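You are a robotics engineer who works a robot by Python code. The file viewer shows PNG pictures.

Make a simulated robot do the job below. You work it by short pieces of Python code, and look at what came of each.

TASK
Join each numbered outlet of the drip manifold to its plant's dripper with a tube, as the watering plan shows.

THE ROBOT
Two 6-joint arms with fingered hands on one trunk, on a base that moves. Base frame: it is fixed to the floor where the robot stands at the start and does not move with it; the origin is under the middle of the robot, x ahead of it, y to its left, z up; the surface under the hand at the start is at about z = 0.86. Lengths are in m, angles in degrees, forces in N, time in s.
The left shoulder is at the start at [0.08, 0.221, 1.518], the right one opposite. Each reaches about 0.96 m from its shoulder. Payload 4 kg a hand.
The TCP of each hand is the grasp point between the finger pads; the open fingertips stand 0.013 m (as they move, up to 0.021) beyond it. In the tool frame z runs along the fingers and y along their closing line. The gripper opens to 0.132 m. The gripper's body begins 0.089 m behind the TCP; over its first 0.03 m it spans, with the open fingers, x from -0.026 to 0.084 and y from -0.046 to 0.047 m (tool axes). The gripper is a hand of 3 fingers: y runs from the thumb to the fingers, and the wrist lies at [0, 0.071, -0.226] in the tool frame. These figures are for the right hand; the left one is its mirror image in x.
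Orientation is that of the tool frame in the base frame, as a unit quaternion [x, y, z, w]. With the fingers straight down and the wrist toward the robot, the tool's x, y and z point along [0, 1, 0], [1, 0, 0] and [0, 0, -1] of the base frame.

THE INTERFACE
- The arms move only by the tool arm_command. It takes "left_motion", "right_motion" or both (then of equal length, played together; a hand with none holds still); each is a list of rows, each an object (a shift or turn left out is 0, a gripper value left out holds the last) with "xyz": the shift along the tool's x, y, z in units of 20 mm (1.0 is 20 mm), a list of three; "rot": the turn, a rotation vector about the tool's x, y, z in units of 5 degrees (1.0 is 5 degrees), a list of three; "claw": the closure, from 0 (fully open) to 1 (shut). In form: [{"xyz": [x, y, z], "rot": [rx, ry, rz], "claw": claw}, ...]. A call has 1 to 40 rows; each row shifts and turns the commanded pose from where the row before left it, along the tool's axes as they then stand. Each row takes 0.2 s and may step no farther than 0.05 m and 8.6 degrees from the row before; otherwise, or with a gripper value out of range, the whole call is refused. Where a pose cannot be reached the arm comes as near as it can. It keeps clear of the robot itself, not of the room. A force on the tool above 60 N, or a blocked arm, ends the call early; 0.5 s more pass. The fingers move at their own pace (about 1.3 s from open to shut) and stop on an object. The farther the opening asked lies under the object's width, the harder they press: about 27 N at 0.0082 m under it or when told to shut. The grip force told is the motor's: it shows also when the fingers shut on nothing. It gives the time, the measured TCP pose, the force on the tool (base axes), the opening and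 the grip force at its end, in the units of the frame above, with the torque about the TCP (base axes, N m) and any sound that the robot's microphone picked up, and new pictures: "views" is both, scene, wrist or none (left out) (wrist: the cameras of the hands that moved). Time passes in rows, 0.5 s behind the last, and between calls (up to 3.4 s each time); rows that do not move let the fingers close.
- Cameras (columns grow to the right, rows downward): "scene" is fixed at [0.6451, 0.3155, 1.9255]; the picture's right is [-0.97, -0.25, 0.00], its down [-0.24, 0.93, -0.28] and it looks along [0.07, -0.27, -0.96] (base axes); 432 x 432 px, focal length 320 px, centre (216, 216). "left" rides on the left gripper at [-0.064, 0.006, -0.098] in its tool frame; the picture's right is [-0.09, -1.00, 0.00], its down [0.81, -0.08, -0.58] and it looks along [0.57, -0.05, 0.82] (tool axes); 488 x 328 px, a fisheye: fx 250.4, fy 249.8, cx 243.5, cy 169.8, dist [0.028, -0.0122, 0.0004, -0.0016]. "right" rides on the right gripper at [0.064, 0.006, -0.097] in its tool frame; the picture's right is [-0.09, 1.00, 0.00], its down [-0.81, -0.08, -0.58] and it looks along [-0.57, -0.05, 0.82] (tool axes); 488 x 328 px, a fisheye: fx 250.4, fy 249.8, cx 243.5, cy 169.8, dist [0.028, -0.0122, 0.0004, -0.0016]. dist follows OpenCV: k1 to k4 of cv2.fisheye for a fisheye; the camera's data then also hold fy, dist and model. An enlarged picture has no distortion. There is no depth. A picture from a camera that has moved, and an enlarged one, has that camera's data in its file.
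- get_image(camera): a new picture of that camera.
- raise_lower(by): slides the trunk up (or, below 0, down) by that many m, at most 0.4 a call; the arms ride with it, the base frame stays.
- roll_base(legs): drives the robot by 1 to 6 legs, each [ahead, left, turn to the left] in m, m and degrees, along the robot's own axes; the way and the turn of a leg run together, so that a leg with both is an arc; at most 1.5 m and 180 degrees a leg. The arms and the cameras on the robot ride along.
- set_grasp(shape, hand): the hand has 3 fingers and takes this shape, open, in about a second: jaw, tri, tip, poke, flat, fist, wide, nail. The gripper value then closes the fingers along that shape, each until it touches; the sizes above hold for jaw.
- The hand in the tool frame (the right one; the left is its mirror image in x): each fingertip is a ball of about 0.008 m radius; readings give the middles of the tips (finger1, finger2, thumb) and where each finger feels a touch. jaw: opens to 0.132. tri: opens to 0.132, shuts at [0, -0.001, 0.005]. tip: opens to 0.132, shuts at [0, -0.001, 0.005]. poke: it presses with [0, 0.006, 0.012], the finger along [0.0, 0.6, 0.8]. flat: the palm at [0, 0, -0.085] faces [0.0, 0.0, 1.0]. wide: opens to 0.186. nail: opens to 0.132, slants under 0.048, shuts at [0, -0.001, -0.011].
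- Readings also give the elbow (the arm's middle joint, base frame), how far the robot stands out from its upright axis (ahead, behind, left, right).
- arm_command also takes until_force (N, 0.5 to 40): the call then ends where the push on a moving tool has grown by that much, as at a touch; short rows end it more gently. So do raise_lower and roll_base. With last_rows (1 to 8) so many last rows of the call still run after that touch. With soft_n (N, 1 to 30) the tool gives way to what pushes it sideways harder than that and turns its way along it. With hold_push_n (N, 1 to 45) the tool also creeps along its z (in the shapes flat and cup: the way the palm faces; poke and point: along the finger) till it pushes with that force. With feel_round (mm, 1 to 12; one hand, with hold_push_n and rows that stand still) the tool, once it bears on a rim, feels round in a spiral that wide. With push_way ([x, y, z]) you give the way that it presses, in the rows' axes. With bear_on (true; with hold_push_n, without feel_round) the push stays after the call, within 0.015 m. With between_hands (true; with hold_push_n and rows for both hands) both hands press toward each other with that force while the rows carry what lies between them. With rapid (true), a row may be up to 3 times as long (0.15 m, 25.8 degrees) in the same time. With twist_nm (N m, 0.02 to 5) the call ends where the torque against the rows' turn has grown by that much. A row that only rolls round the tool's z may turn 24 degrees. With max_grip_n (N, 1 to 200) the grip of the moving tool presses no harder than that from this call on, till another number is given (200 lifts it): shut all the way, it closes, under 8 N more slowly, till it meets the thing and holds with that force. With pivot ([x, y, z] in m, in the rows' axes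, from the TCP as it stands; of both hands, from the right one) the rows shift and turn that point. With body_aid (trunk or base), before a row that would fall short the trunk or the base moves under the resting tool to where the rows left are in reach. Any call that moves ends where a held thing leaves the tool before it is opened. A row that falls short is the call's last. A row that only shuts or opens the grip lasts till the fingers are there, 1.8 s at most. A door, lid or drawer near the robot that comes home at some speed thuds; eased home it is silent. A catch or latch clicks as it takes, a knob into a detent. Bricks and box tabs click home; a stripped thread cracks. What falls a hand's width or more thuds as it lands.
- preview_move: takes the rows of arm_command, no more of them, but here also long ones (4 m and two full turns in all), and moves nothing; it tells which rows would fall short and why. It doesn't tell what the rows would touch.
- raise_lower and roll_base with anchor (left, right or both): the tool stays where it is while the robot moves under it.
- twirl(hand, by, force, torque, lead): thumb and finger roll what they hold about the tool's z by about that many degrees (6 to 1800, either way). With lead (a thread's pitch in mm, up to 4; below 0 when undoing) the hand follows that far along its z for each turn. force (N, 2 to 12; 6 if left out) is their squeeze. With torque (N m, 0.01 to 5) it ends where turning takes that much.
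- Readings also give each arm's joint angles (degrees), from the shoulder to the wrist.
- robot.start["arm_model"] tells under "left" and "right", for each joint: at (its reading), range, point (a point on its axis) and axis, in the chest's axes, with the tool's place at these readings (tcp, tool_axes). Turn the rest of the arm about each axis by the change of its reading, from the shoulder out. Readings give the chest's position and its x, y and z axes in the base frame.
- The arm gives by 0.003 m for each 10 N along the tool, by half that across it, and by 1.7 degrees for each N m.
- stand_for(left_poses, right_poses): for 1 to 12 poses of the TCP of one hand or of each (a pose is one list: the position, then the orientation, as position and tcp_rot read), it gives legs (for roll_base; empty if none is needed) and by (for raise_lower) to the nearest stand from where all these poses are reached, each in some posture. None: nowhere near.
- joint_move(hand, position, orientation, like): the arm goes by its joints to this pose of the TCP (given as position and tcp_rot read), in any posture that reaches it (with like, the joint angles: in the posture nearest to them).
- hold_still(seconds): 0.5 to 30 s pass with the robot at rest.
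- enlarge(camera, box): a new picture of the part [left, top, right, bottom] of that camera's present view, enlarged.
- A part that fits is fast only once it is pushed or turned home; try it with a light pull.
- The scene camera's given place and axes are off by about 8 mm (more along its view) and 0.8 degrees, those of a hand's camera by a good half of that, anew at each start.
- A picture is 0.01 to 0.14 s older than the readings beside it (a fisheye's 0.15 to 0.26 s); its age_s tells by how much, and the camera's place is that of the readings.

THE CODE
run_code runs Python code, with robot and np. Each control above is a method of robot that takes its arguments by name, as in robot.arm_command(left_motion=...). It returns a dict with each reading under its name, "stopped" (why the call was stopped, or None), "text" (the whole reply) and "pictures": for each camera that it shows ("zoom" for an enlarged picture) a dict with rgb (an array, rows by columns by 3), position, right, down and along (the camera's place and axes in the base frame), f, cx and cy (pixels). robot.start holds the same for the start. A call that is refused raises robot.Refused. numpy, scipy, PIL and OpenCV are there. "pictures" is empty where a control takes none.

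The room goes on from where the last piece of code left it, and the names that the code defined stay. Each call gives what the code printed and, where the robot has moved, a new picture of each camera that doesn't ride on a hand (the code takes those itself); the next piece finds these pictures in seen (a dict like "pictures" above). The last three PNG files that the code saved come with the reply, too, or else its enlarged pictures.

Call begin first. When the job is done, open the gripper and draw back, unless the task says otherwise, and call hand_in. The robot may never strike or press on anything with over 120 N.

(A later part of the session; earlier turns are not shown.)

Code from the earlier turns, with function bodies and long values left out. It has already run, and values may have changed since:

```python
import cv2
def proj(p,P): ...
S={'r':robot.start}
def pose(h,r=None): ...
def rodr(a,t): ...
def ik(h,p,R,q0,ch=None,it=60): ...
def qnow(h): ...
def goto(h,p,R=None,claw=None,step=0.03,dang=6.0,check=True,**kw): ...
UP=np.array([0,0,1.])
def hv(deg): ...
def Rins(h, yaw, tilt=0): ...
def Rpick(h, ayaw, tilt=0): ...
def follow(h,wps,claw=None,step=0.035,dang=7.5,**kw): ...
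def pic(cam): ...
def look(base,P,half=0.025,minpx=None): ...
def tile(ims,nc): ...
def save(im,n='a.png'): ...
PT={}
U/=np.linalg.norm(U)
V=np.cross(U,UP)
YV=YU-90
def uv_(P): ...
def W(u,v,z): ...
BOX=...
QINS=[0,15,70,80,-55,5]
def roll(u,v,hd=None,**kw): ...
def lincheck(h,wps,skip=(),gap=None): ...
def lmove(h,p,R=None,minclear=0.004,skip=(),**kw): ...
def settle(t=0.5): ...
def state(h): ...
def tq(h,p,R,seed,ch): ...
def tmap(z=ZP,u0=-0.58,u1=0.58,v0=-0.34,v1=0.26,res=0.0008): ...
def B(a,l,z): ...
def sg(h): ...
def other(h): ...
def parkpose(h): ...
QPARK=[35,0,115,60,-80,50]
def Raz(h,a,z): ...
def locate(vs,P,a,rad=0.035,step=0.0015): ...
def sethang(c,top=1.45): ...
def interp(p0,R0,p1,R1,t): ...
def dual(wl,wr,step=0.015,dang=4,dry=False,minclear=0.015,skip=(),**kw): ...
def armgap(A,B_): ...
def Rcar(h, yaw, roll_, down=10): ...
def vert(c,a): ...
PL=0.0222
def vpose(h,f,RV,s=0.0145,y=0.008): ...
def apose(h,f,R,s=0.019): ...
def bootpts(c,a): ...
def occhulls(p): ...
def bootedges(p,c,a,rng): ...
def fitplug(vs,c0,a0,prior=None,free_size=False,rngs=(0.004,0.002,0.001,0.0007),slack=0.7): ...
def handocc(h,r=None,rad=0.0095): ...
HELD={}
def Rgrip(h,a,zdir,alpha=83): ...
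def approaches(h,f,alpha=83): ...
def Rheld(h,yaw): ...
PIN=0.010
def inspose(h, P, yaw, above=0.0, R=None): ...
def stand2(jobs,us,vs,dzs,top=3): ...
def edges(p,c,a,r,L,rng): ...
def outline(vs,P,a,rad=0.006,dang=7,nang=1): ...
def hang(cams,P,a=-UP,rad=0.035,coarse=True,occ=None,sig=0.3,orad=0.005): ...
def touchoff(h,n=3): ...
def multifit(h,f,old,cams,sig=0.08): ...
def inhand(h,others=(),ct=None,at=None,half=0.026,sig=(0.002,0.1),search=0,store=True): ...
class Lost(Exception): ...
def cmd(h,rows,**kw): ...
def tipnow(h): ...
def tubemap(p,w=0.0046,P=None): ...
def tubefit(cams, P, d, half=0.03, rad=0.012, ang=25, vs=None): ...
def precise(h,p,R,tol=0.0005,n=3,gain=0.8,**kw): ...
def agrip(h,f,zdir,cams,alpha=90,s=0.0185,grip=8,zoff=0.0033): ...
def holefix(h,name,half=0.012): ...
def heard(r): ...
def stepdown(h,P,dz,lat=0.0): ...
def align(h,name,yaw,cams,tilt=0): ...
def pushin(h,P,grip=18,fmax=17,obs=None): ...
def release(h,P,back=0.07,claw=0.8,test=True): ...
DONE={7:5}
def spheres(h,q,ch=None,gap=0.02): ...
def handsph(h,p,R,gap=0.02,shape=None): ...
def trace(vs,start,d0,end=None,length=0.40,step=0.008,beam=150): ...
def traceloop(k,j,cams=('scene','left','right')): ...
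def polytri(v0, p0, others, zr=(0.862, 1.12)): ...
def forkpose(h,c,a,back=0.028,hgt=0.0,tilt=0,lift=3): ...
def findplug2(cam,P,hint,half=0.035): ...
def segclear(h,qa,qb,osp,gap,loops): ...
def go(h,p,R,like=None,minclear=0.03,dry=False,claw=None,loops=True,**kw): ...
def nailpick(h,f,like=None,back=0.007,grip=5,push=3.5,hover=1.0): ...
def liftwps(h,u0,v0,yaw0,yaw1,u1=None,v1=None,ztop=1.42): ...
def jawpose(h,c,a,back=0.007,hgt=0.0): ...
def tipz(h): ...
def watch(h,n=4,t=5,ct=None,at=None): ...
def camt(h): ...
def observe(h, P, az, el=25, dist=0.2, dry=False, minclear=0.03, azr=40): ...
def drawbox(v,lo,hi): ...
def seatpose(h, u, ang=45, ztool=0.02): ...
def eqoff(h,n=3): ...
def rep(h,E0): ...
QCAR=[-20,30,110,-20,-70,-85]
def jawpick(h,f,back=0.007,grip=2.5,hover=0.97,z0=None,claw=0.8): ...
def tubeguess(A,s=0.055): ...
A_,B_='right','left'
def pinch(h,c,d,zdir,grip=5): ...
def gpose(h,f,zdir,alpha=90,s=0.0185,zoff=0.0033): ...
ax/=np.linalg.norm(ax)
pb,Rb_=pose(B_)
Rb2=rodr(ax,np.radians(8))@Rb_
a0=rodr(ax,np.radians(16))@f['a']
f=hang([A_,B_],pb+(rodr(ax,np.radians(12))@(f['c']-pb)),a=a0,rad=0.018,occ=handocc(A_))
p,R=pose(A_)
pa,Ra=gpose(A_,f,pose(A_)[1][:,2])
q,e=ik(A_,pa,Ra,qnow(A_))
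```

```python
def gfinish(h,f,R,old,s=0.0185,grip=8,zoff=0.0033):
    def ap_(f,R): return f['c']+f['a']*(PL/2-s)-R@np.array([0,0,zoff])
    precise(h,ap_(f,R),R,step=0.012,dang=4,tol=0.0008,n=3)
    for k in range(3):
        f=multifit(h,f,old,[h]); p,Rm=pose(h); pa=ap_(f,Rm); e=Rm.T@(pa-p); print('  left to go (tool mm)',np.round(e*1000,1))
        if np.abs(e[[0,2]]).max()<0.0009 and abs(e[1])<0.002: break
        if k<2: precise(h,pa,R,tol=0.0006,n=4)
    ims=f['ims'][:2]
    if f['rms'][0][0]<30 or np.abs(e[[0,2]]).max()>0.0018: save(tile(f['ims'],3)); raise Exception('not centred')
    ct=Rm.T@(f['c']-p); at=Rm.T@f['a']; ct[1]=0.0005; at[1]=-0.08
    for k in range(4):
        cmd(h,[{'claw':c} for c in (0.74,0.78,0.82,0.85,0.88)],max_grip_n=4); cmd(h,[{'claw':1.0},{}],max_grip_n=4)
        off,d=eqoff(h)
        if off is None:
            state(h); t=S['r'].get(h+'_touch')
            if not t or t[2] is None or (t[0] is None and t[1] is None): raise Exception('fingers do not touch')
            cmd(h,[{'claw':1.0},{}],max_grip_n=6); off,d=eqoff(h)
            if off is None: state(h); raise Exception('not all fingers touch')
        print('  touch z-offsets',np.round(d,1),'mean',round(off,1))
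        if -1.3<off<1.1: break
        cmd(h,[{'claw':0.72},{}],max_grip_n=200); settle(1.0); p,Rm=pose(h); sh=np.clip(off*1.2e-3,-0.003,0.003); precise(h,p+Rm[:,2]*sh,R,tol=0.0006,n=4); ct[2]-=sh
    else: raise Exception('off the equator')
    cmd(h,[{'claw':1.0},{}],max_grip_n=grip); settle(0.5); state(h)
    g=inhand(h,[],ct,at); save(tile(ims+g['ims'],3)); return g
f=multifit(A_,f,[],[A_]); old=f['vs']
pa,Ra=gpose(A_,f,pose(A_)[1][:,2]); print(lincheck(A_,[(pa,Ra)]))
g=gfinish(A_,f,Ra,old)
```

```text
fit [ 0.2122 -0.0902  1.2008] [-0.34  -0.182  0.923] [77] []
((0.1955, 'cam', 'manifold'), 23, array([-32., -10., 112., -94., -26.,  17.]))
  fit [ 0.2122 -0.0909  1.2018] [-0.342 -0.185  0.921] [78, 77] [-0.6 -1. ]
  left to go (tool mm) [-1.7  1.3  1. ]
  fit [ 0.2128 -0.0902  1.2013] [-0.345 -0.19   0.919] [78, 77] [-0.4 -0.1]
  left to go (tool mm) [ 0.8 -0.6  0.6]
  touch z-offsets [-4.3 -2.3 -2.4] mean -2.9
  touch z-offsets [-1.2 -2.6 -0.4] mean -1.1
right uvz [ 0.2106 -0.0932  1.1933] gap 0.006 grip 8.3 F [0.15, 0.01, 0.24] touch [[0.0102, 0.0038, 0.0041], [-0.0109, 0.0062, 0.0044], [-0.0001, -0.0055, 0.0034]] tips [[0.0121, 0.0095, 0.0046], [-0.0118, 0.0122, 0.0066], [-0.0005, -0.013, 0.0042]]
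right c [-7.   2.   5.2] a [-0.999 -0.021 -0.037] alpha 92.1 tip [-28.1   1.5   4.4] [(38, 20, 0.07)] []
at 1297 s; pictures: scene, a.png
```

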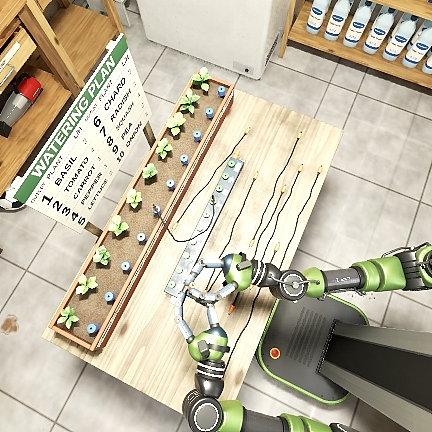

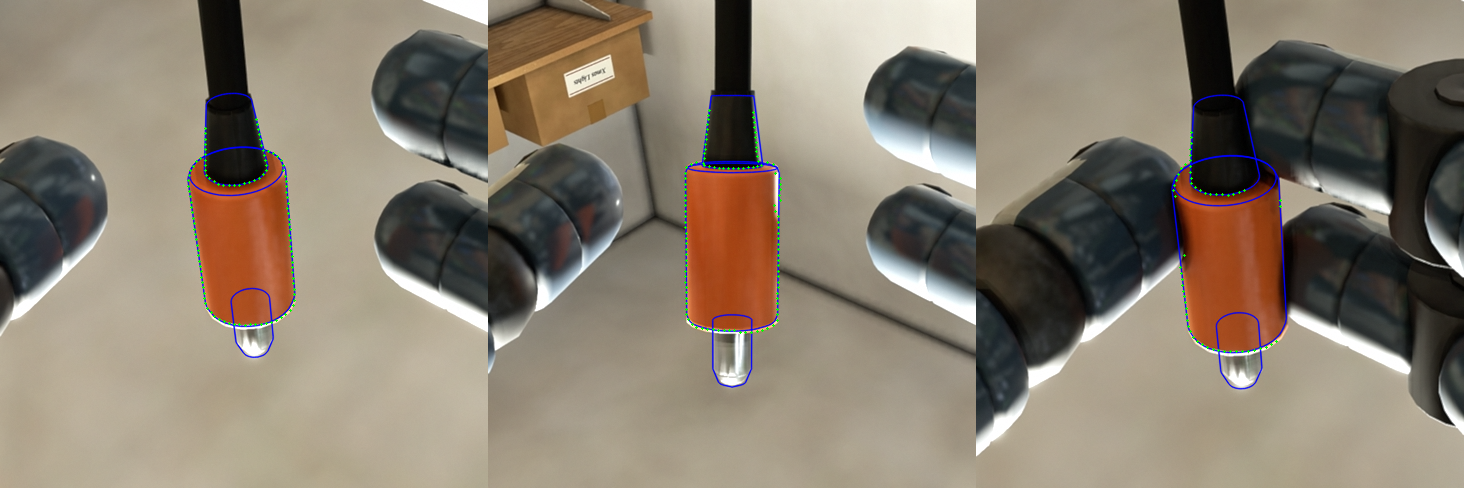

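```python
def unpinch(h,back=0.08):
    cmd(h,[{'claw':0.85},{'claw':0.7},{'claw':0.6},{}],max_grip_n=200); p,R=pose(h); lmove(h,p-R[:,2]*back,R,step=0.015)
unpinch(B_); print(eqoff(A_))
def insnom(h,name,yaw,above=0.004,tilt=0):
    R=Rins(h,YV+yaw,tilt); return PT[name]+UP*(above+0.0285)-R[:,2]*0.005,R
for ya in (30,45):
  jobs=[('left',insnom('left','o4',-10),QINS),('right',(PT['o4']+UP*0.46-V*0.02,Rpick('right',YV+ya,85)),QCAR),('left',(W(0.16,-0.08,1.0),Rins('left',YV-20,0)),QINS),('right',(W(0.16,-0.08,1.43),Rpick('right',YV+ya,85)),QCAR),('right',insnom('right','d6',30),QINS)]
  for o in stand2(jobs,[0.0,0.05,0.1,0.16],[-0.63,-0.66,-0.69],[0,-0.06,-0.12],top=4): print(ya,o)
```

```text
(np.float64(-0.9999999999999994), array([-0.6667, -3.    , -0.1667]))
30 (24.5, 0.0, -0.66, -0.06, [[-6, 3, 68, 109, -48, -27, 0.02], [-36, 23, 121, -51, -70, -66, 0.221], [15, -7, 90, 92, -75, -8, 0.081], [-51, 33, 120, -62, -80, -69, 0.253], [0, 32, 41, 96, -71, -18, 0.06]])
30 (23.9, 0.05, -0.69, -0.12, [[-12, 5, 75, 102, -39, -15, 0.019], [-28, 31, 123, -40, -73, -76, 0.184], [5, -6, 98, 89, -65, 3, 0.081], [-43, 40, 122, -53, -83, -79, 0.221], [5, 35, 46, 92, -75, -9, 0.059]])
30 (23.7, 0.0, -0.66, -0.12, [[-6, 0, 82, 98, -45, -12, 0.019], [-36, 31, 123, -48, -76, -74, 0.18], [15, -9, 101, 89, -75, 3, 0.081], [-51, 41, 119, -61, -84, -76, 0.224], [0, 28, 58, 91, -70, -4, 0.059]])
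30 (23.7, 0.0, -0.69, -0.12, [[-5, 4, 77, 99, -45, -12, 0.019], [-34, 33, 118, -47, -73, -72, 0.193], [14, -4, 97, 89, -74, 3, 0.081], [-48, 42, 115, -58, -82, -74, 0.235], [0, 35, 47, 93, -70, -9, 0.06]])
45 (23.7, 0.0, -0.69, -0.12, [[-5, 4, 77, 99, -45, -12, 0.019], [-26, 32, 120, -23, -68, -83, 0.186], [14, -4, 97, 89, -74, 3, 0.081], [-40, 41, 120, -36, -78, -82, 0.222], [0, 35, 47, 93, -70, -9, 0.06]])
45 (21.9, 0.0, -0.66, -0.06, [[-6, 3, 68, 109, -48, -27, 0.02], [-28, 22, 124, -26, -62, -79, 0.216], [15, -7, 90, 92, -75, -8, 0.081], [-43, 30, 125, -40, -75, -78, 0.24], [0, 32, 41, 96, -71, -18, 0.06]])
45 (21.9, 0.0, -0.66, -0.12, [[-6, 0, 82, 98, -45, -12, 0.019], [-28, 30, 125, -24, -71, -83, 0.173], [15, -9, 101, 89, -75, 3, 0.081], [-43, 39, 124, -39, -81, -83, 0.211], [0, 28, 58, 91, -70, -4, 0.059]])
45 (21.0, 0.05, -0.69, -0.12, [[-12, 5, 75, 102, -39, -15, 0.019], [-20, 30, 124, -16, -69, -86, 0.18], [5, -6, 98, 89, -65, 3, 0.081], [-35, 39, 126, -30, -81, -86, 0.211], [5, 35, 46, 92, -75, -9, 0.059]])
at 1302 s; pictures: scene
```

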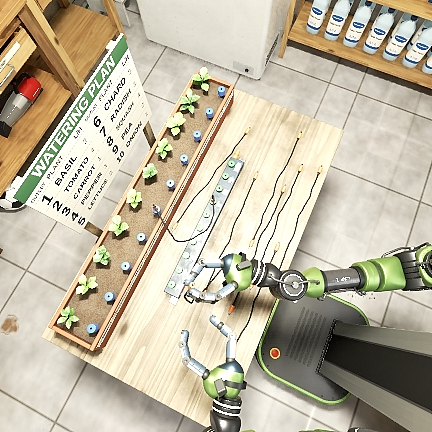

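```python
go('left',W(0.47,-0.16,1.05),Rins('left',YV-10,0),like=QINS,claw=0.0)
wps=[(W(0.21,-0.08,1.30),Rpick('right',YV+42,88)),(W(0.19,-0.05,1.44),Rpick('right',YV+32,86))]
print(lincheck('right',wps)); follow('right',wps,step=0.012,dang=3); print(eqoff('right'))
roll(0.02,-0.66,anchor='right'); lmove('right',W(0.17,-0.085,1.44),Rpick('right',YV+32,86),step=0.008); settle(3)
state('right'); state('left')
Ph=pose('right')[0]-UP*0.43
save(tile([look(pic('left'),Ph,0.08)['rgb'],cv2.resize(look(pic('scene'),Ph,0.08)['rgb'],(488,488))],2))
```

```text
left [ 18 -13 122  90 -96  19] -> [ 46 -17 107  90 -96   0] clear (0.01, 'tip', 'fing') range [ 0.31 -0.16  1.05] [ 0.47 -0.14  1.13]
((0.2031, 'elbow', 'table'), 9, array([-33.,  27., 137., -42., -81., -82.]))
(np.float64(-0.858333333333333), array([-0.7333, -2.6333, -0.0333]))
base [  0.022  -0.663  -0.061 -10.1  ]
right uvz [ 0.17   -0.0845  1.44  ] gap 0.006 grip 7.9 F [-0.05, -0.03, -0.33] touch [[0.0109, 0.003, 0.0042], [-0.0109, 0.0057, 0.004], [0.0003, -0.0061, 0.0046]] tips [[0.0121, 0.0095, 0.0046], [-0.0118, 0.0122, 0.0066], [-0.0005, -0.013, 0.0042]]
left uvz [ 0.3279 -0.1918  1.0493] gap 0.1315 grip 0.0 F [-0.04, -0.06, 0.02] touch None tips [[-0.0119, 0.0737, 0.005], [0.0115, 0.0738, 0.0046], [0.0, -0.0755, 0.0046]]
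at 1319 s; pictures: scene, a.png
```

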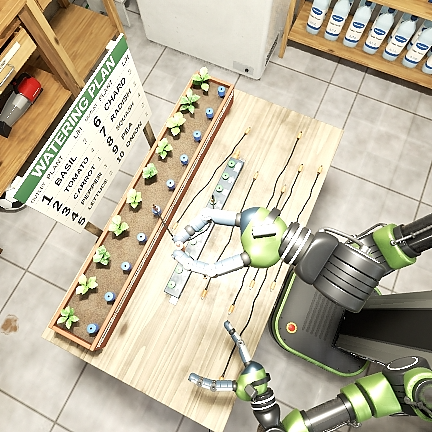

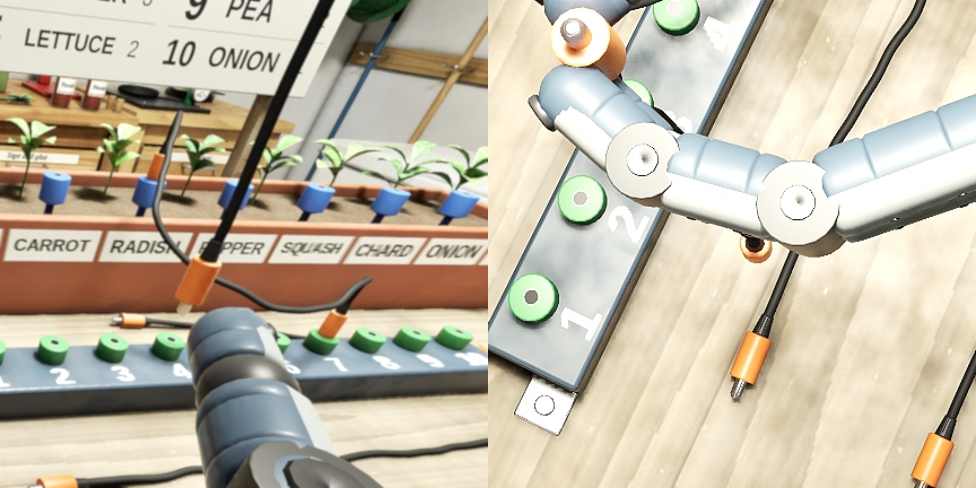

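```python
ZOFF={'right':0.0052,'left':0.0042}
def agrip(h,f,zdir,cams=(),alpha=90,s=0.0185,grip=8):
    pa,R=gpose(h,f,zdir,alpha,s,ZOFF[h])
    lmove(h,pa-R[:,2]*0.055+R[:,1]*0.045,R,claw=0.68,max_grip_n=200); settle(0.7); f=multifit(h,f,[],[h]+list(cams)); old=f['vs']
    pa,R=gpose(h,f,zdir,alpha,s,ZOFF[h]); lmove(h,pa-R[:,2]*0.05,R)
    return gfinish(h,f,R,old,s,grip,ZOFF[h])
f=hang(['left','scene'],W(0.175,-0.085,1.0),rad=0.03); save(tile([cv2.resize(i,(488,488)) for i in f['ims']],2),'b.png')
for o in approaches('left',f,89)[:3]: print(o[0],o[1],o[3])
```

```text
hang [ 0.1663 -0.0926  1.009 ] axis [ 0.012  0.006 -1.   ] [(73, 32, 0.11), (45, 25, 0.01)] [0.3 0.2] 49 324
22.0 -30 ((0.1008, 'wrist', 'table'), 25, array([ -7., -17., 102.,  98., -29.,  -9.]))
22.0 -20 ((0.1012, 'wrist', 'table'), 24, array([  2., -16., 101.,  93., -47.,  -6.]))
21.0 -10 ((0.099, 'tip', 'manifold'), 22, array([  9., -12.,  98.,  91., -64.,  -4.]))
at 1319 s; pictures: b.png
```

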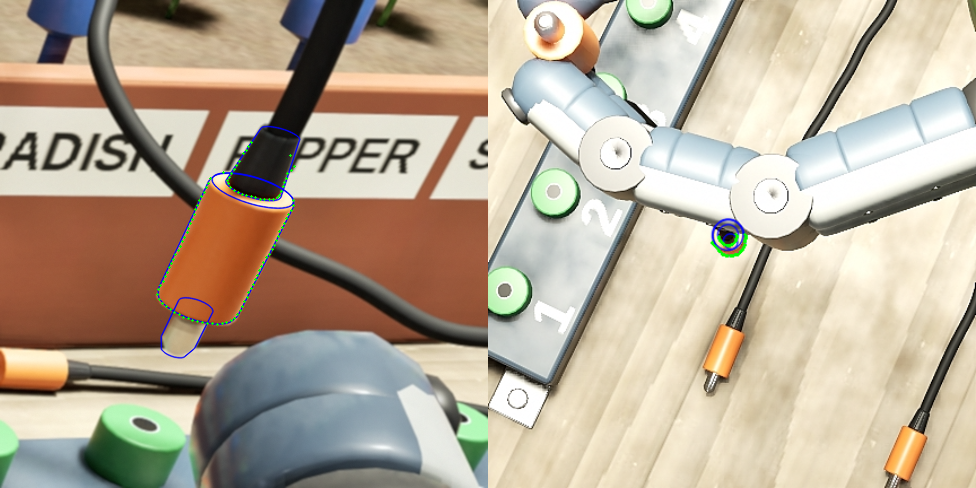

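```python
g=agrip('left',f,hv(YV-12),alpha=89)
```

```text
fit [ 0.1649 -0.0915  1.0077] [ 0.008  0.002 -1.   ] [59] []
  fit [ 0.1659 -0.093   1.0088] [ 0.014 -0.026 -1.   ] [78, 58] [-0.   0.6]
  left to go (tool mm) [-0.6  0.8 -1.8]
  fit [ 0.1647 -0.0935  1.0086] [ 0.016 -0.036 -0.999] [78, 58] [-1.2  0.3]
  left to go (tool mm) [ 1.6 -2.1 -0.4]
  fit [ 0.1645 -0.0929  1.008 ] [ 0.016 -0.031 -0.999] [76, 58] [-1.  -0.1]
  left to go (tool mm) [ 1.   0.9 -0.8]
  touch z-offsets [-4.5 -1.7 -2.9] mean -3.0
  touch z-offsets [ 0.4 -0.6 -1.2] mean -0.7
left uvz [ 0.1647 -0.0988  1.0167] gap 0.0059 grip 7.5 F [0.26, -0.33, -0.19] touch [[-0.011, 0.0051, 0.004], [0.011, 0.0069, 0.0063], [-0.0002, -0.0058, 0.0035]] tips [[-0.012, 0.0107, 0.0045], [0.0118, 0.0114, 0.0055], [-0.0007, -0.0112, 0.0039]]
left c [9.7 0.8 6. ] a [ 0.998 -0.065 -0.006] alpha 90.3 tip [30.8 -0.5  5.9] [(29, 19, 0.07)] []
at 1361 s; pictures: scene, a.png
```

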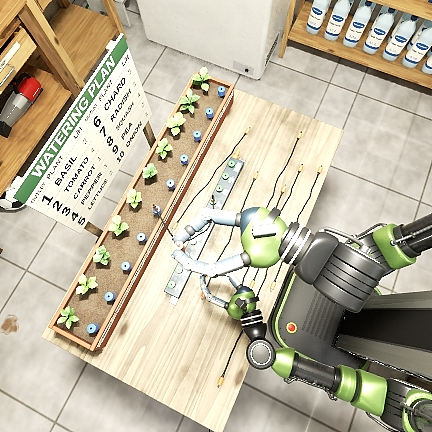

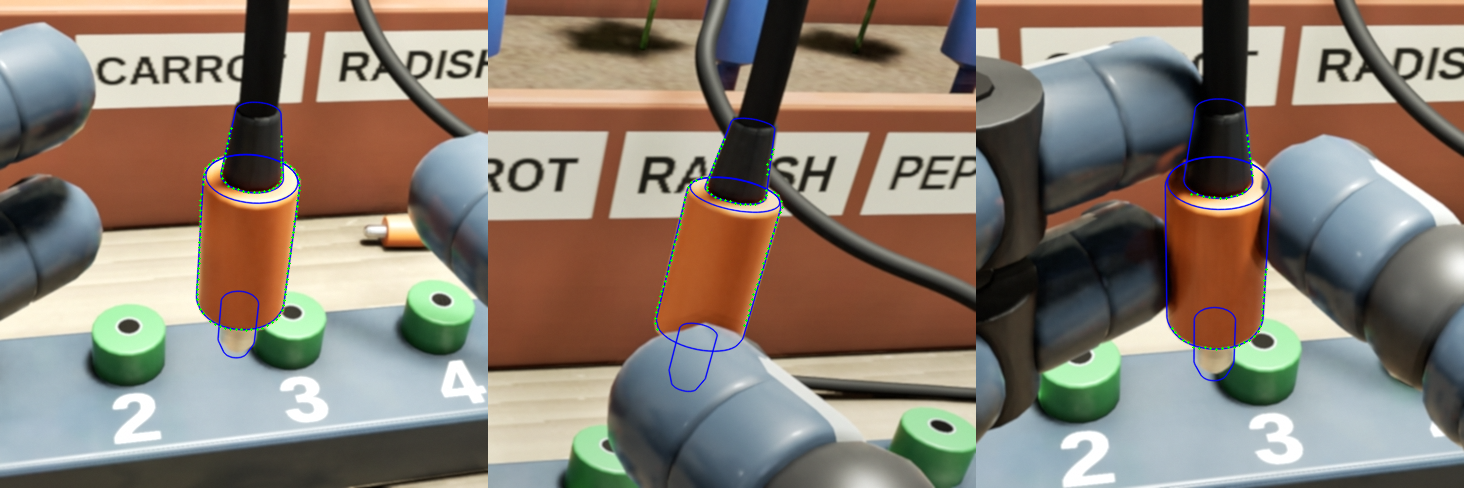

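```python
ZOFF={'right':0.0058,'left':0.0058}
def bring(Bh,name,yaw,ya=32,front=0.05,up=0.007,sep=0.405,tilt=0,dry=False):
    A=other(Bh); R=Rheld(Bh,yaw)
    if tilt: R=rodr(np.cross(UP,hv(YV+yaw)),np.radians(tilt))@R
    p2,_=inspose(Bh,PT[name],yaw,up,R); p1=p2-hv(YV+yaw)*front; pb=pose(Bh)[0]; p0=p1.copy(); p0[2]=max(pb[2],p1[2])
    Ra=Rpick(A,YV+sg(A)*ya,86); pf=inspose(Bh,PT[name],yaw,-0.004,R)[0]
    wb=[(p0,R),(p1,R),(p2,R)]; wa=[(p0+UP*(sep+0.005),Ra),(p1+UP*sep,Ra),(pf+UP*sep,Ra)]
    return dual(*( (wb,wa) if Bh=='left' else (wa,wb)),step=0.01,dry=dry,minclear=0.008)
bring('left','o4',-10); settle(1)
P=align('left','o4',-10,['scene'])
```

```text
clear (0.0145, 'fing', 'manifold', 'left') hands (0.182, 'fore', 'elbow') margin 17 rows 24 [-10.   4.  68. 107. -42. -27.] [-31.  19. 120. -45. -62. -65.]
  holes []
left c [7.  0.3 6.8] a [ 0.997 -0.062  0.044] alpha 87.5 tip [28.  -1.   7.8] [(25, 19, 0.06), (18, 5, 0.02)] [0.5 0.1]
left c [7.2 0.7 6.4] a [ 0.998 -0.059  0.035] alpha 88.0 tip [28.3 -0.6  7.1] [(29, 20, 0.01)] []
  tip over hole [0.8 0.5 3.7]
at 1373 s; pictures: scene, a.png
```

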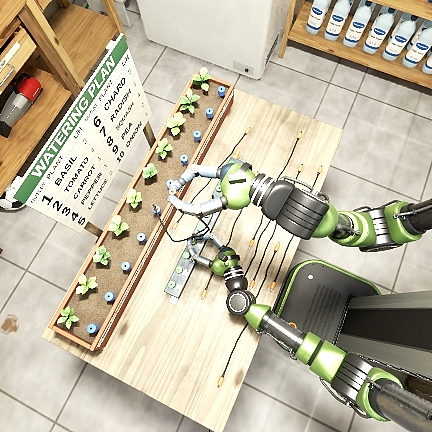

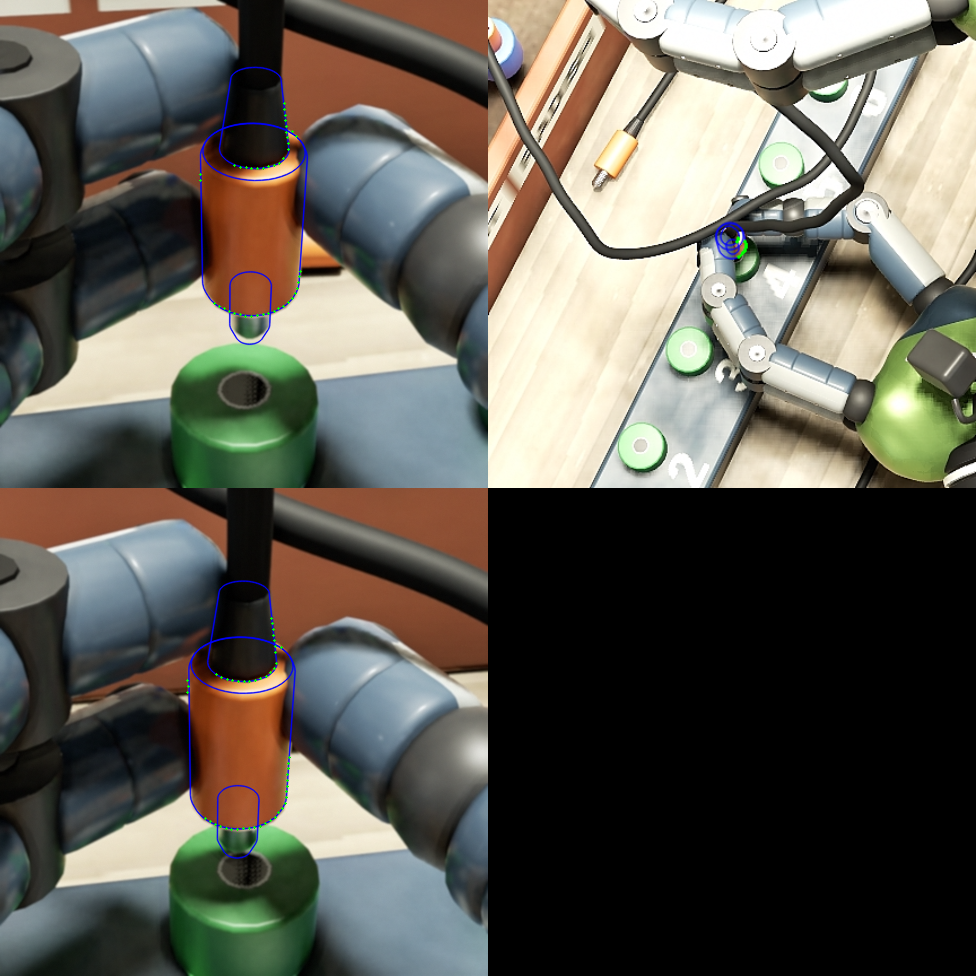

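```python
def holefind(h,name,v=None,held=None,rng=0.004):
    P=PT[name]; v=v or look(pic(h),P,0.016)
    if v is None: return None
    res=0.0001; g=np.arange(-0.011,0.01101,res); X,Y=np.meshgrid(g,g); Q=P+X[...,None]*np.array([1,0,0.])+Y[...,None]*np.array([0,1,0.])
    uv=proj(v,Q).astype(np.float32); im=cv2.remap(v['rgb'].astype(np.float32),uv[...,0],uv[...,1],cv2.INTER_LINEAR)
    ch=(im[...,1]-im[...,0]) if name[0]=='o' else (im[...,2]-im[...,0]); col=np.clip(ch/(im.max(-1)+8)/0.22,0,1)
    w=np.ones_like(col)
    if held:
        p,R=pose(held); ct,at=HELD[held]; D=Q-v['position']; D/=np.linalg.norm(D,axis=-1)[...,None]
        for s,r in [(s,0.0034) for s in np.linspace(PL/2,PL/2+PIN-0.002,6)]+[(s,0.0075) for s in np.linspace(-PL/2,PL/2-0.002,6)]:
            c=p+R@(ct+at*s)-v['position']; w[np.linalg.norm(np.cross(D,c),axis=-1)<r]=0
    k=np.arange(-65,66)*res; rr=np.hypot(*np.meshgrid(k,k)); Ki=(rr<0.0036).astype(np.float32); Ko=((rr>0.0040)&(rr<0.0062)).astype(np.float32)
    col=col.astype(np.float32); w=w.astype(np.float32); F=lambda a,K: cv2.filter2D(a,-1,K)
    sc=F(col*w,Ko)/(F(w,Ko)+50)-F(col*w,Ki)/(F(w,Ki)+50); sc[np.hypot(X,Y)>rng]=-1
    i,j=np.unravel_index(sc.argmax(),sc.shape); off=np.array([X[i,j],Y[i,j],0])
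    out=v['rgb'].astype(np.uint8).copy(); th=np.linspace(0,6.29,40); cv2.polylines(out,[np.round(proj(v,P+off+0.0037*np.stack([np.cos(th),np.sin(th),0*th],1))).astype(np.int32)],True,(255,0,0),1)
    print('  hole',name,np.round(off[:2]*1000,1),round(float(sc.max()),2)); return dict(off=off,sc=float(sc.max()),im=cv2.resize(out,(488,488)))
hs=[holefind('left',n,held='left') for n in ('o4','o5')]; save(tile([x['im'] for x in hs if x],2)); print(np.round((tipnow('left')-PT['o4'])*1000,1))
```

```text
hole o4 [ 0.5 -0.7] 0.99
  hole o5 [ 2.4 -3.2] 0.05
[0.8 0.5 3.7]
at 1373 s; pictures: a.png
```

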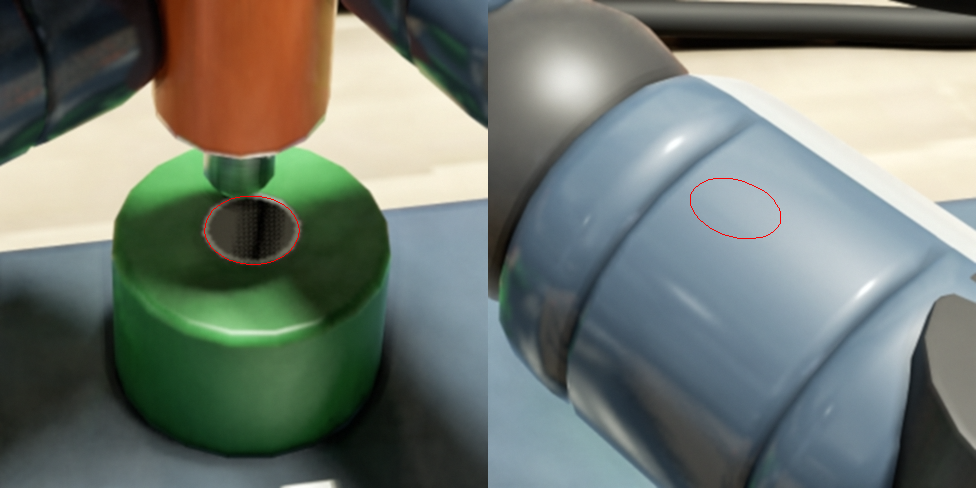

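```python
def align(h,name,yaw,cams=(),tilt=0):
    hf=holefind(h,name,held=h); P=PT[name]+(hf['off'] if hf and hf['sc']>0.6 else 0)
    g=inhand(h,cams); ims=g['ims'][:1]
    R=Rheld(h,yaw)
    if tilt: R=rodr(np.cross(UP,hv(YV+yaw)),np.radians(tilt))@R
    precise(h,*inspose(h,P,yaw,0.004,R),step=0.006,tol=0.0005,n=4)
    g=inhand(h,[],sig=(0.0006,0.03)); print('  tip over hole',np.round((tipnow(h)-P)*1000,1)); save(tile(([hf['im']] if hf else [])+ims+g['ims'],3)); return P
P=PT['o4']+hs[0]['off']
precise('left',*inspose('left',P,-10,0.003),step=0.006,tol=0.0005,n=4)
ok=pushin('left',P)
```

```text
[2.2 0.8 2.3] [-0.42  0.05 -0.08] 8.0
   [-1.1  0.9  0.4] [0.16 0.29 0.08] 8.1
   [-0.2  0.1 -1.2] [-0.21  0.11 -0.34] 8.3
   [-0.9 -1.  -2.8] [-0.22  1.16  1.74] 7.1
   [-0.4 -1.3 -4.1] [0.06 0.82 2.76] 7.6
   [ 0.3 -1.9 -4.9] [-0.01  0.5   3.79] 18.2
   [ 1.4 -1.9 -4.8] [-1.24  0.13  4.96] 17.9
   [ 1.5 -1.8 -5.8] [-0.95  0.25  5.86] 17.7
   [ 0.7 -1.8 -6.8] [-0.96  0.26  7.56] 18.1
   [ 1.2 -1.5 -5.9] [-1.52  1.17  9.72] 18.0
   [ 1.3 -1.6 -6.3] [-1.47  0.91 10.68] 18.3
   [ 0.8 -2.  -9.9] [-1.34  1.24  9.99] 18.2
SNAP
left uvz [ 0.0724 -0.0045  0.9236] gap 0.0067 grip 18.2 F [-1.34, 1.24, 9.99] touch [[-0.0112, 0.0048, 0.0052], [0.0111, 0.0077, 0.005], [0.0002, -0.0058, 0.004]] tips [[-0.0114, 0.0118, 0.0051], [0.0124, 0.0127, 0.0061], [0.0004, -0.0106, 0.0025]]
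at 1393 s; pictures: scene, b.png
```

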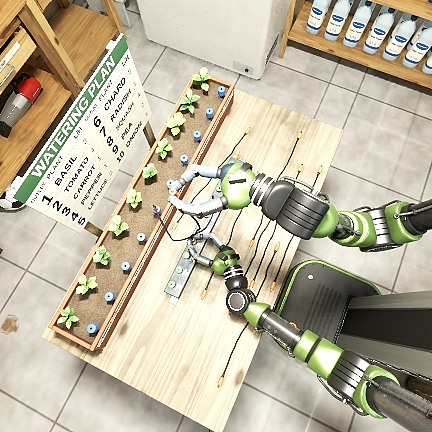

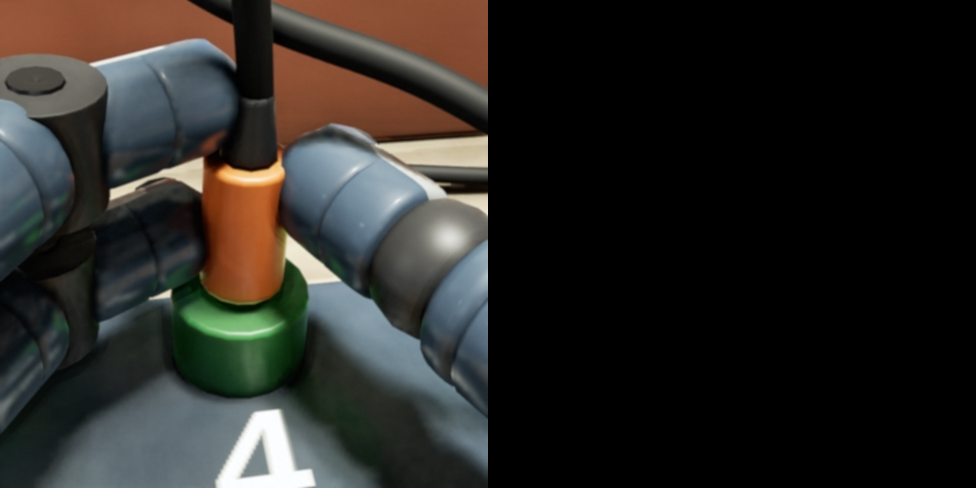

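```python
release('left',P,back=0.08)
lmove('left',pose('left')[0]+U*0.10+UP*0.03-V*0.02,Rins('left',YV-10,0))
def rollwps(A,Po,Pd,yaw,vmax=0.10):
    # Po: socket already plugged; Pd: socket to go to
    D=Pd-Po; D[2]=0; n=np.linalg.norm(D); out=hv(YV+sg(A)*(yaw-90)); e=D/n*0.6+out*0.4; e/=np.linalg.norm(e); z0=Po[2]+0.032; w=[]
    for th,hz,vt in ((30,0.06,0.39),(60,0.12,0.35),(90,0.17,0.29),(120,0.19,0.24),(150,0.19,0.19)):
        k=max(0,(th-60)/120); hor=e*hz*(1-k)+D*k; p=Po+hor; p[2]=z0+vt; dv=uv_(p)[1]-vmax
        if dv>0: p-=V*dv
        w.append((p,Rcar(A,yaw,th,0)))
    return w
wps=rollwps('right',PT['o4'],PT['d6'],30)
pe,Re=inspose('right',PT['d6'],30,0.03); wps+=[(pe-hv(YV+30)*0.03+UP*0.03,Re),(pe,Re)]
q=qnow('right')
for p,R in wps: q,e=ik('right',p,R,q); print(uv_(p),np.round(q),round(e,4),round(np.linalg.norm(p-PT['o4']-UP*0.032),3))
print(lincheck('right',wps))
```

```text
[ 0.4 -1.8 -9.8] [-0.65  0.18  6.83] 18.0
   [ 0.5 -1.6 -9.6] [-0.79  0.38  3.25] 17.4
   [ 1.3  0.1 -8.7] [-1.6  -1.7   0.23] 18.1
   [ 0.6 -0.2 -7.5] [-0.87 -1.49 -3.24] 18.0
pull -3.24 moved 2.4
left uvz [ 0.0873 -0.0825  0.9276] gap 0.0262 grip 0.0 F [0.5, 0.6, 0.3] touch None tips [[-0.0116, 0.0205, 0.0054], [0.0116, 0.0224, 0.0054], [-0.0004, -0.0222, 0.0044]]
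goto err left [0.0046 0.3123]
[0.0291 0.0386 1.327 ] [-22.  23. 117. -28. -73. -47.] 0.0 0.395
[-0.0168  0.0773  1.287 ] [-12.  25. 110.  -4. -79. -34.] 0.0 0.37
[-0.053  0.1    1.227] [ -3.  25. 100.  21. -79. -22.] 0.0 0.332
[-0.0587  0.1     1.177 ] [  1.  23.  92.  43. -78. -11.] 0.0 0.292
[-0.0529  0.1     1.127 ] [  3.  23.  79.  66. -74.  -5.] 0.0 0.25
[-0.063   0.0983  1.0788] [  5.  24.  62.  92. -75.  -6.] 0.0 0.221
[-0.048   0.1243  1.0488] [  3.  31.  45.  95. -74. -16.] 0.0 0.207
((0.0298, 'fing', 'plants'), 27, array([  3.,  31.,  45.,  95., -74., -16.]))
at 1406 s; pictures: scene
```

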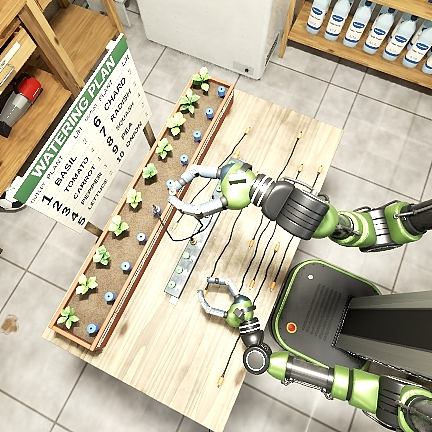

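```python
wps[0]=(wps[0][0]-UP*0.012,wps[0][1]); wps[1]=(wps[1][0]-UP*0.008,wps[1][1])
follow('right',wps,step=0.012,dang=4); print(eqoff('right'))
LOOPS=[([-0.10,-0.05,0.9],[0.12,0.14,1.10])]
observe('left',PT['d6']+UP*0.02,-50,15,0.26)
save(tile([look(pic('left'),PT['d6']+UP*0.0+U*0.06-V*0.05,0.14)['rgb'],cv2.resize(look(pic('scene'),PT['d6']+U*0.06-V*0.05,0.16)['rgb'],(488,488))],2),'b.png')
P=align('right','d6',30,['left'])
```

```text
(np.float64(-1.0999999999999999), array([-0.3667, -2.3667, -0.8333]))
observe -40 15 0.35 0 12 [ 0.1056 -0.0611  1.0325]
left [ 11 -13  88  98 -62 -17] -> [  8   4  86  88 -88   1] clear (0.0313, 'tip', 'loop0') range [ 0.11 -0.1   0.97] [ 0.17 -0.06  1.03]
  hole d6 [ 2.  -0.5] 0.99
right c [-6.6  1.   5.1] a [-0.999 -0.035 -0.035] alpha 92.0 tip [-27.7   0.2   4.4] [(31, 17, 0.06), (0, 0, None)] [0. 0.]
right c [-7.3 -1.2  4.2] a [-0.998 -0.028 -0.052] alpha 93.0 tip [-28.3  -1.8   3.1] [(30, 20, 0.05)] []
  tip over hole [-0.9  0.8  2.6]
at 1428 s; pictures: scene, b.png, a.png
```

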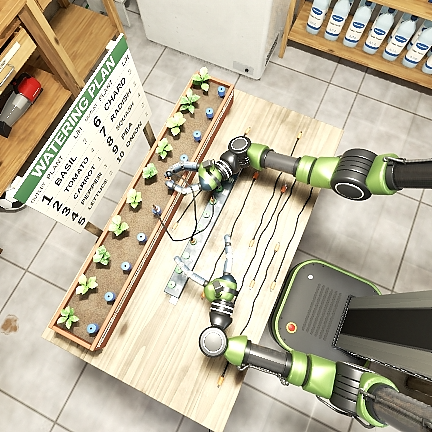

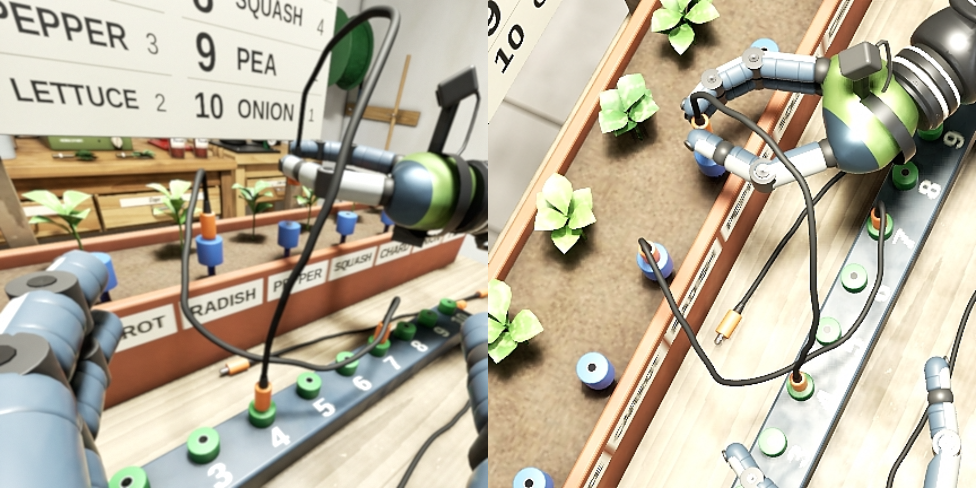

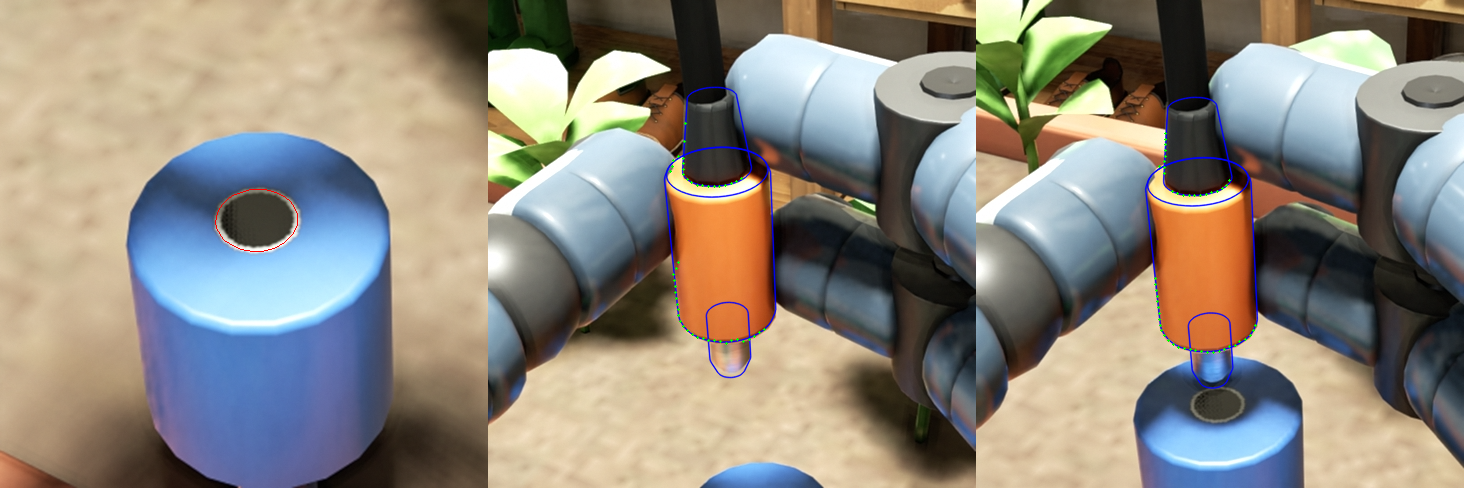

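```python
def recheck(h,name,yaw,above=0.003):
    hf=holefind(h,name,held=h); P=PT[name]+hf['off'] if hf and hf['sc']>0.6 else None
    g=inhand(h,[],sig=(0.001,0.03)); 
    if P is None: raise Exception('hole not seen')
    e=(tipnow(h)-P)*1000; print('  tip over hole',np.round(e,1))
    if np.hypot(*e[:2])>0.8: print(precise(h,*inspose(h,P,yaw,above,pose(h)[1]),step=0.006,tol=0.0005,n=4))
    return P
P=recheck('right','d6',30)
ok=pushin('right',P,obs='left')
```

```text
hole d6 [-0.2 -0.6] 0.99
right c [-7.3 -1.2  4.2] a [-0.998 -0.029 -0.05 ] alpha 92.9 tip [-28.3  -1.9   3.2] [(30, 20, 0.06)] []
  tip over hole [1.3 1.  2.6]
[ 1.1199 -0.5762  0.591 ]
   [0.2 0.5 1. ] [-0.03  0.35  0.37] 8.0
   [ 0.2  0.1 -0.2] [-0.05  0.42 -0.16] 8.3
   [-0.7 -0.2 -1.5] [ 0.21 -0.1  -0.38] 7.9
   [ 0.7  0.2 -1.9] [-0.06  0.81  0.46] 8.2
   [-1.  -0.8 -4.2] [0.72 0.53 2.46] 8.0
   [-1.2  0.6 -5. ] [0.4  1.29 3.  ] 8.1
   [ 1.5  1.4 -5.2] [-0.05  0.43  4.62] 18.4
   [ 0.  -0.1 -7.1] [-0.25  1.48  6.  ] 18.3
   [ 0.1 -0.4 -7.6] [-0.62  1.71  7.8 ] 18.0
   [ 1.2  1.6 -7.1] [-0.47  2.21  9.45] 17.5
   [ 0.7  0.3 -9.4] [-0.74  1.41 10.58] 18.2
   [ 0.6  0.1 -9.8] [-0.19  1.7  12.16] 18.1
heard: snap
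   [  1.5   1.3 -12.4] [-0.64  2.25  9.79] 17.8
SNAP
right uvz [-0.0493  0.1278  1.0067] gap 0.0054 grip 17.8 F [-0.64, 2.25, 9.79] touch [[0.011, 0.0039, 0.0027], [-0.0122, 0.0049, 0.004], [-0.0008, -0.0066, 0.0036]] tips [[0.0121, 0.0095, 0.0046], [-0.0119, 0.0097, 0.0053], [-0.0003, -0.0118, 0.0037]]
at 1451 s; pictures: scene, b.png
```

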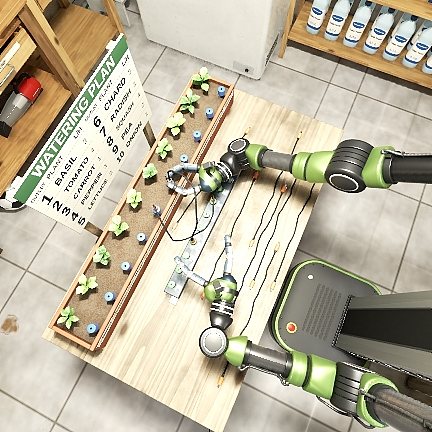

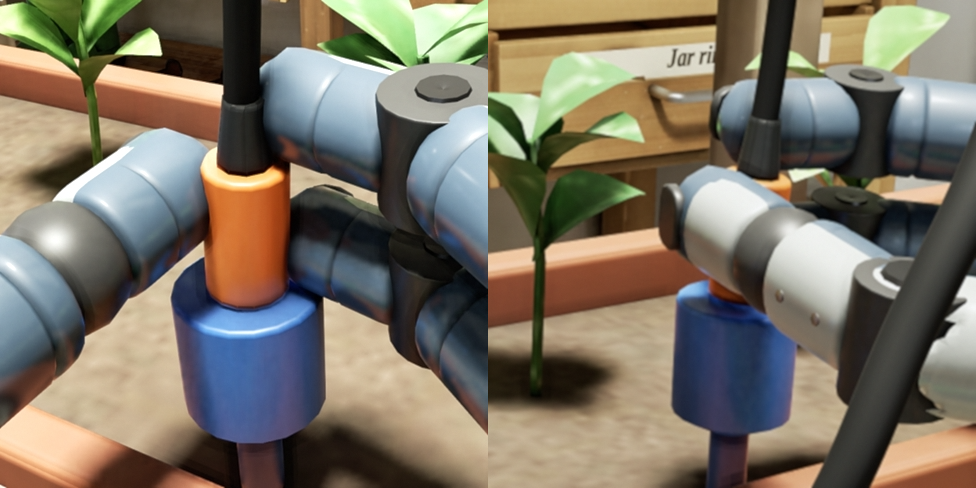

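```python
release('right',P,back=0.10); DONE[4]=6
lmove('right',pose('right')[0]-U*0.08-V*0.08+UP*0.04,Rins('right',YV+15,0))
lmove('left',W(0.2,-0.12,1.06),Rins('left',YV-10,0))
C=W(0.0,0.05,1.0); pl,pr,ps=pic('left'),pic('right'),pic('scene')
zl,zr,zs=look(pl,C,0.17),look(pr,C,0.17),look(ps,C,0.17)
save(tile([cv2.resize(z['rgb'],(488,488)) for z in (zl,zr,zs)],3))
```

```text
[  1.3   1.3 -12.3] [-0.68  1.97  6.38] 17.7
   [  1.4   1.3 -12.2] [-0.62  2.26  3.61] 18.1
   [  1.3   1.3 -11.9] [ 0.18  2.42 -0.13] 17.9
   [  1.5   1.9 -11.9] [-0.77  2.28 -6.12] 18.3
pull -6.12 moved 0.5
right uvz [-0.1019  0.0407  1.0058] gap 0.0278 grip 0.0 F [-0.3, 0.9, 0.0] touch None tips [[0.0123, 0.0207, 0.005], [-0.0121, 0.0212, 0.0044], [0.0005, -0.0225, 0.0041]]
at 1467 s; pictures: scene, a.png
```

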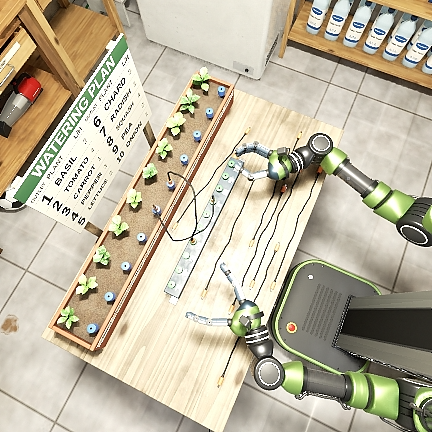

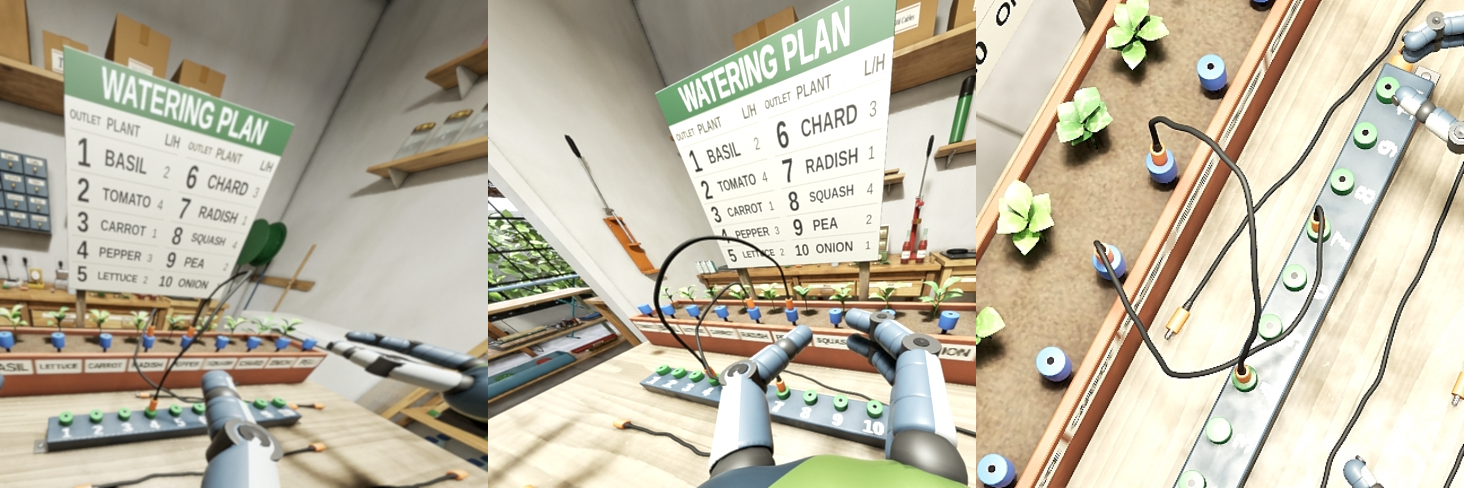

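```python
LOOPS=[([-0.10,-0.06,0.9],[0.12,0.14,1.16])]
BOX['table']=([-0.56,-0.32,0.0],[0.54,0.29,0.86]); BOX['floor']=([-5,-5,-1],[5,5,0.0])
go('right',B(0.48,-0.30,1.15),Rins('right',YV+5,0),like=QPARK,claw=0.8)
go('left',B(0.48,0.30,1.15),Rins('left',YV-5,0),like=QPARK,claw=0.0)
roll(0.20,-0.78)
ims=[]
for yaw,pos in ((70,(0.25,0.62)),(120,(-0.1,0.66))):
    try:
        go('left',B(pos[0],pos[1],1.15),Rins('left',YV+yaw,10),like=qnow('left')); p_=pic('left'); ims.append(p_)
    except Exception as e: print(e)
save(cv2.resize(np.vstack([p_['rgb'] for p_ in ims]),None,fx=2,fy=2,interpolation=cv2.INTER_CUBIC))
```

```text
right [ 18  -3  93  90 -73   0] -> [ 43 -19 125  89 -88  16] clear (0.0431, 'thumb', 'loop0') range [-0.28 -0.18  1.06] [-0.2  -0.06  1.15]
left [ 14 -18 110  89 -64   2] -> [ 42 -19 125  89 -87  16] clear (0.0633, 'tip', 'loop0') range [ 0.22 -0.18  1.07] [ 0.32 -0.12  1.15]
base [  0.2    -0.785  -0.062 -10.1  ]
left [ 43 -20 126  89 -88  16] -> [ 82 -23 135  66 -60  37] clear (0.12200000000000001, 'elbow', 'elbow') range [ 0.53 -0.54  1.14] [ 0.82 -0.31  1.15]
no ik
at 1479 s; pictures: scene, a.png
```

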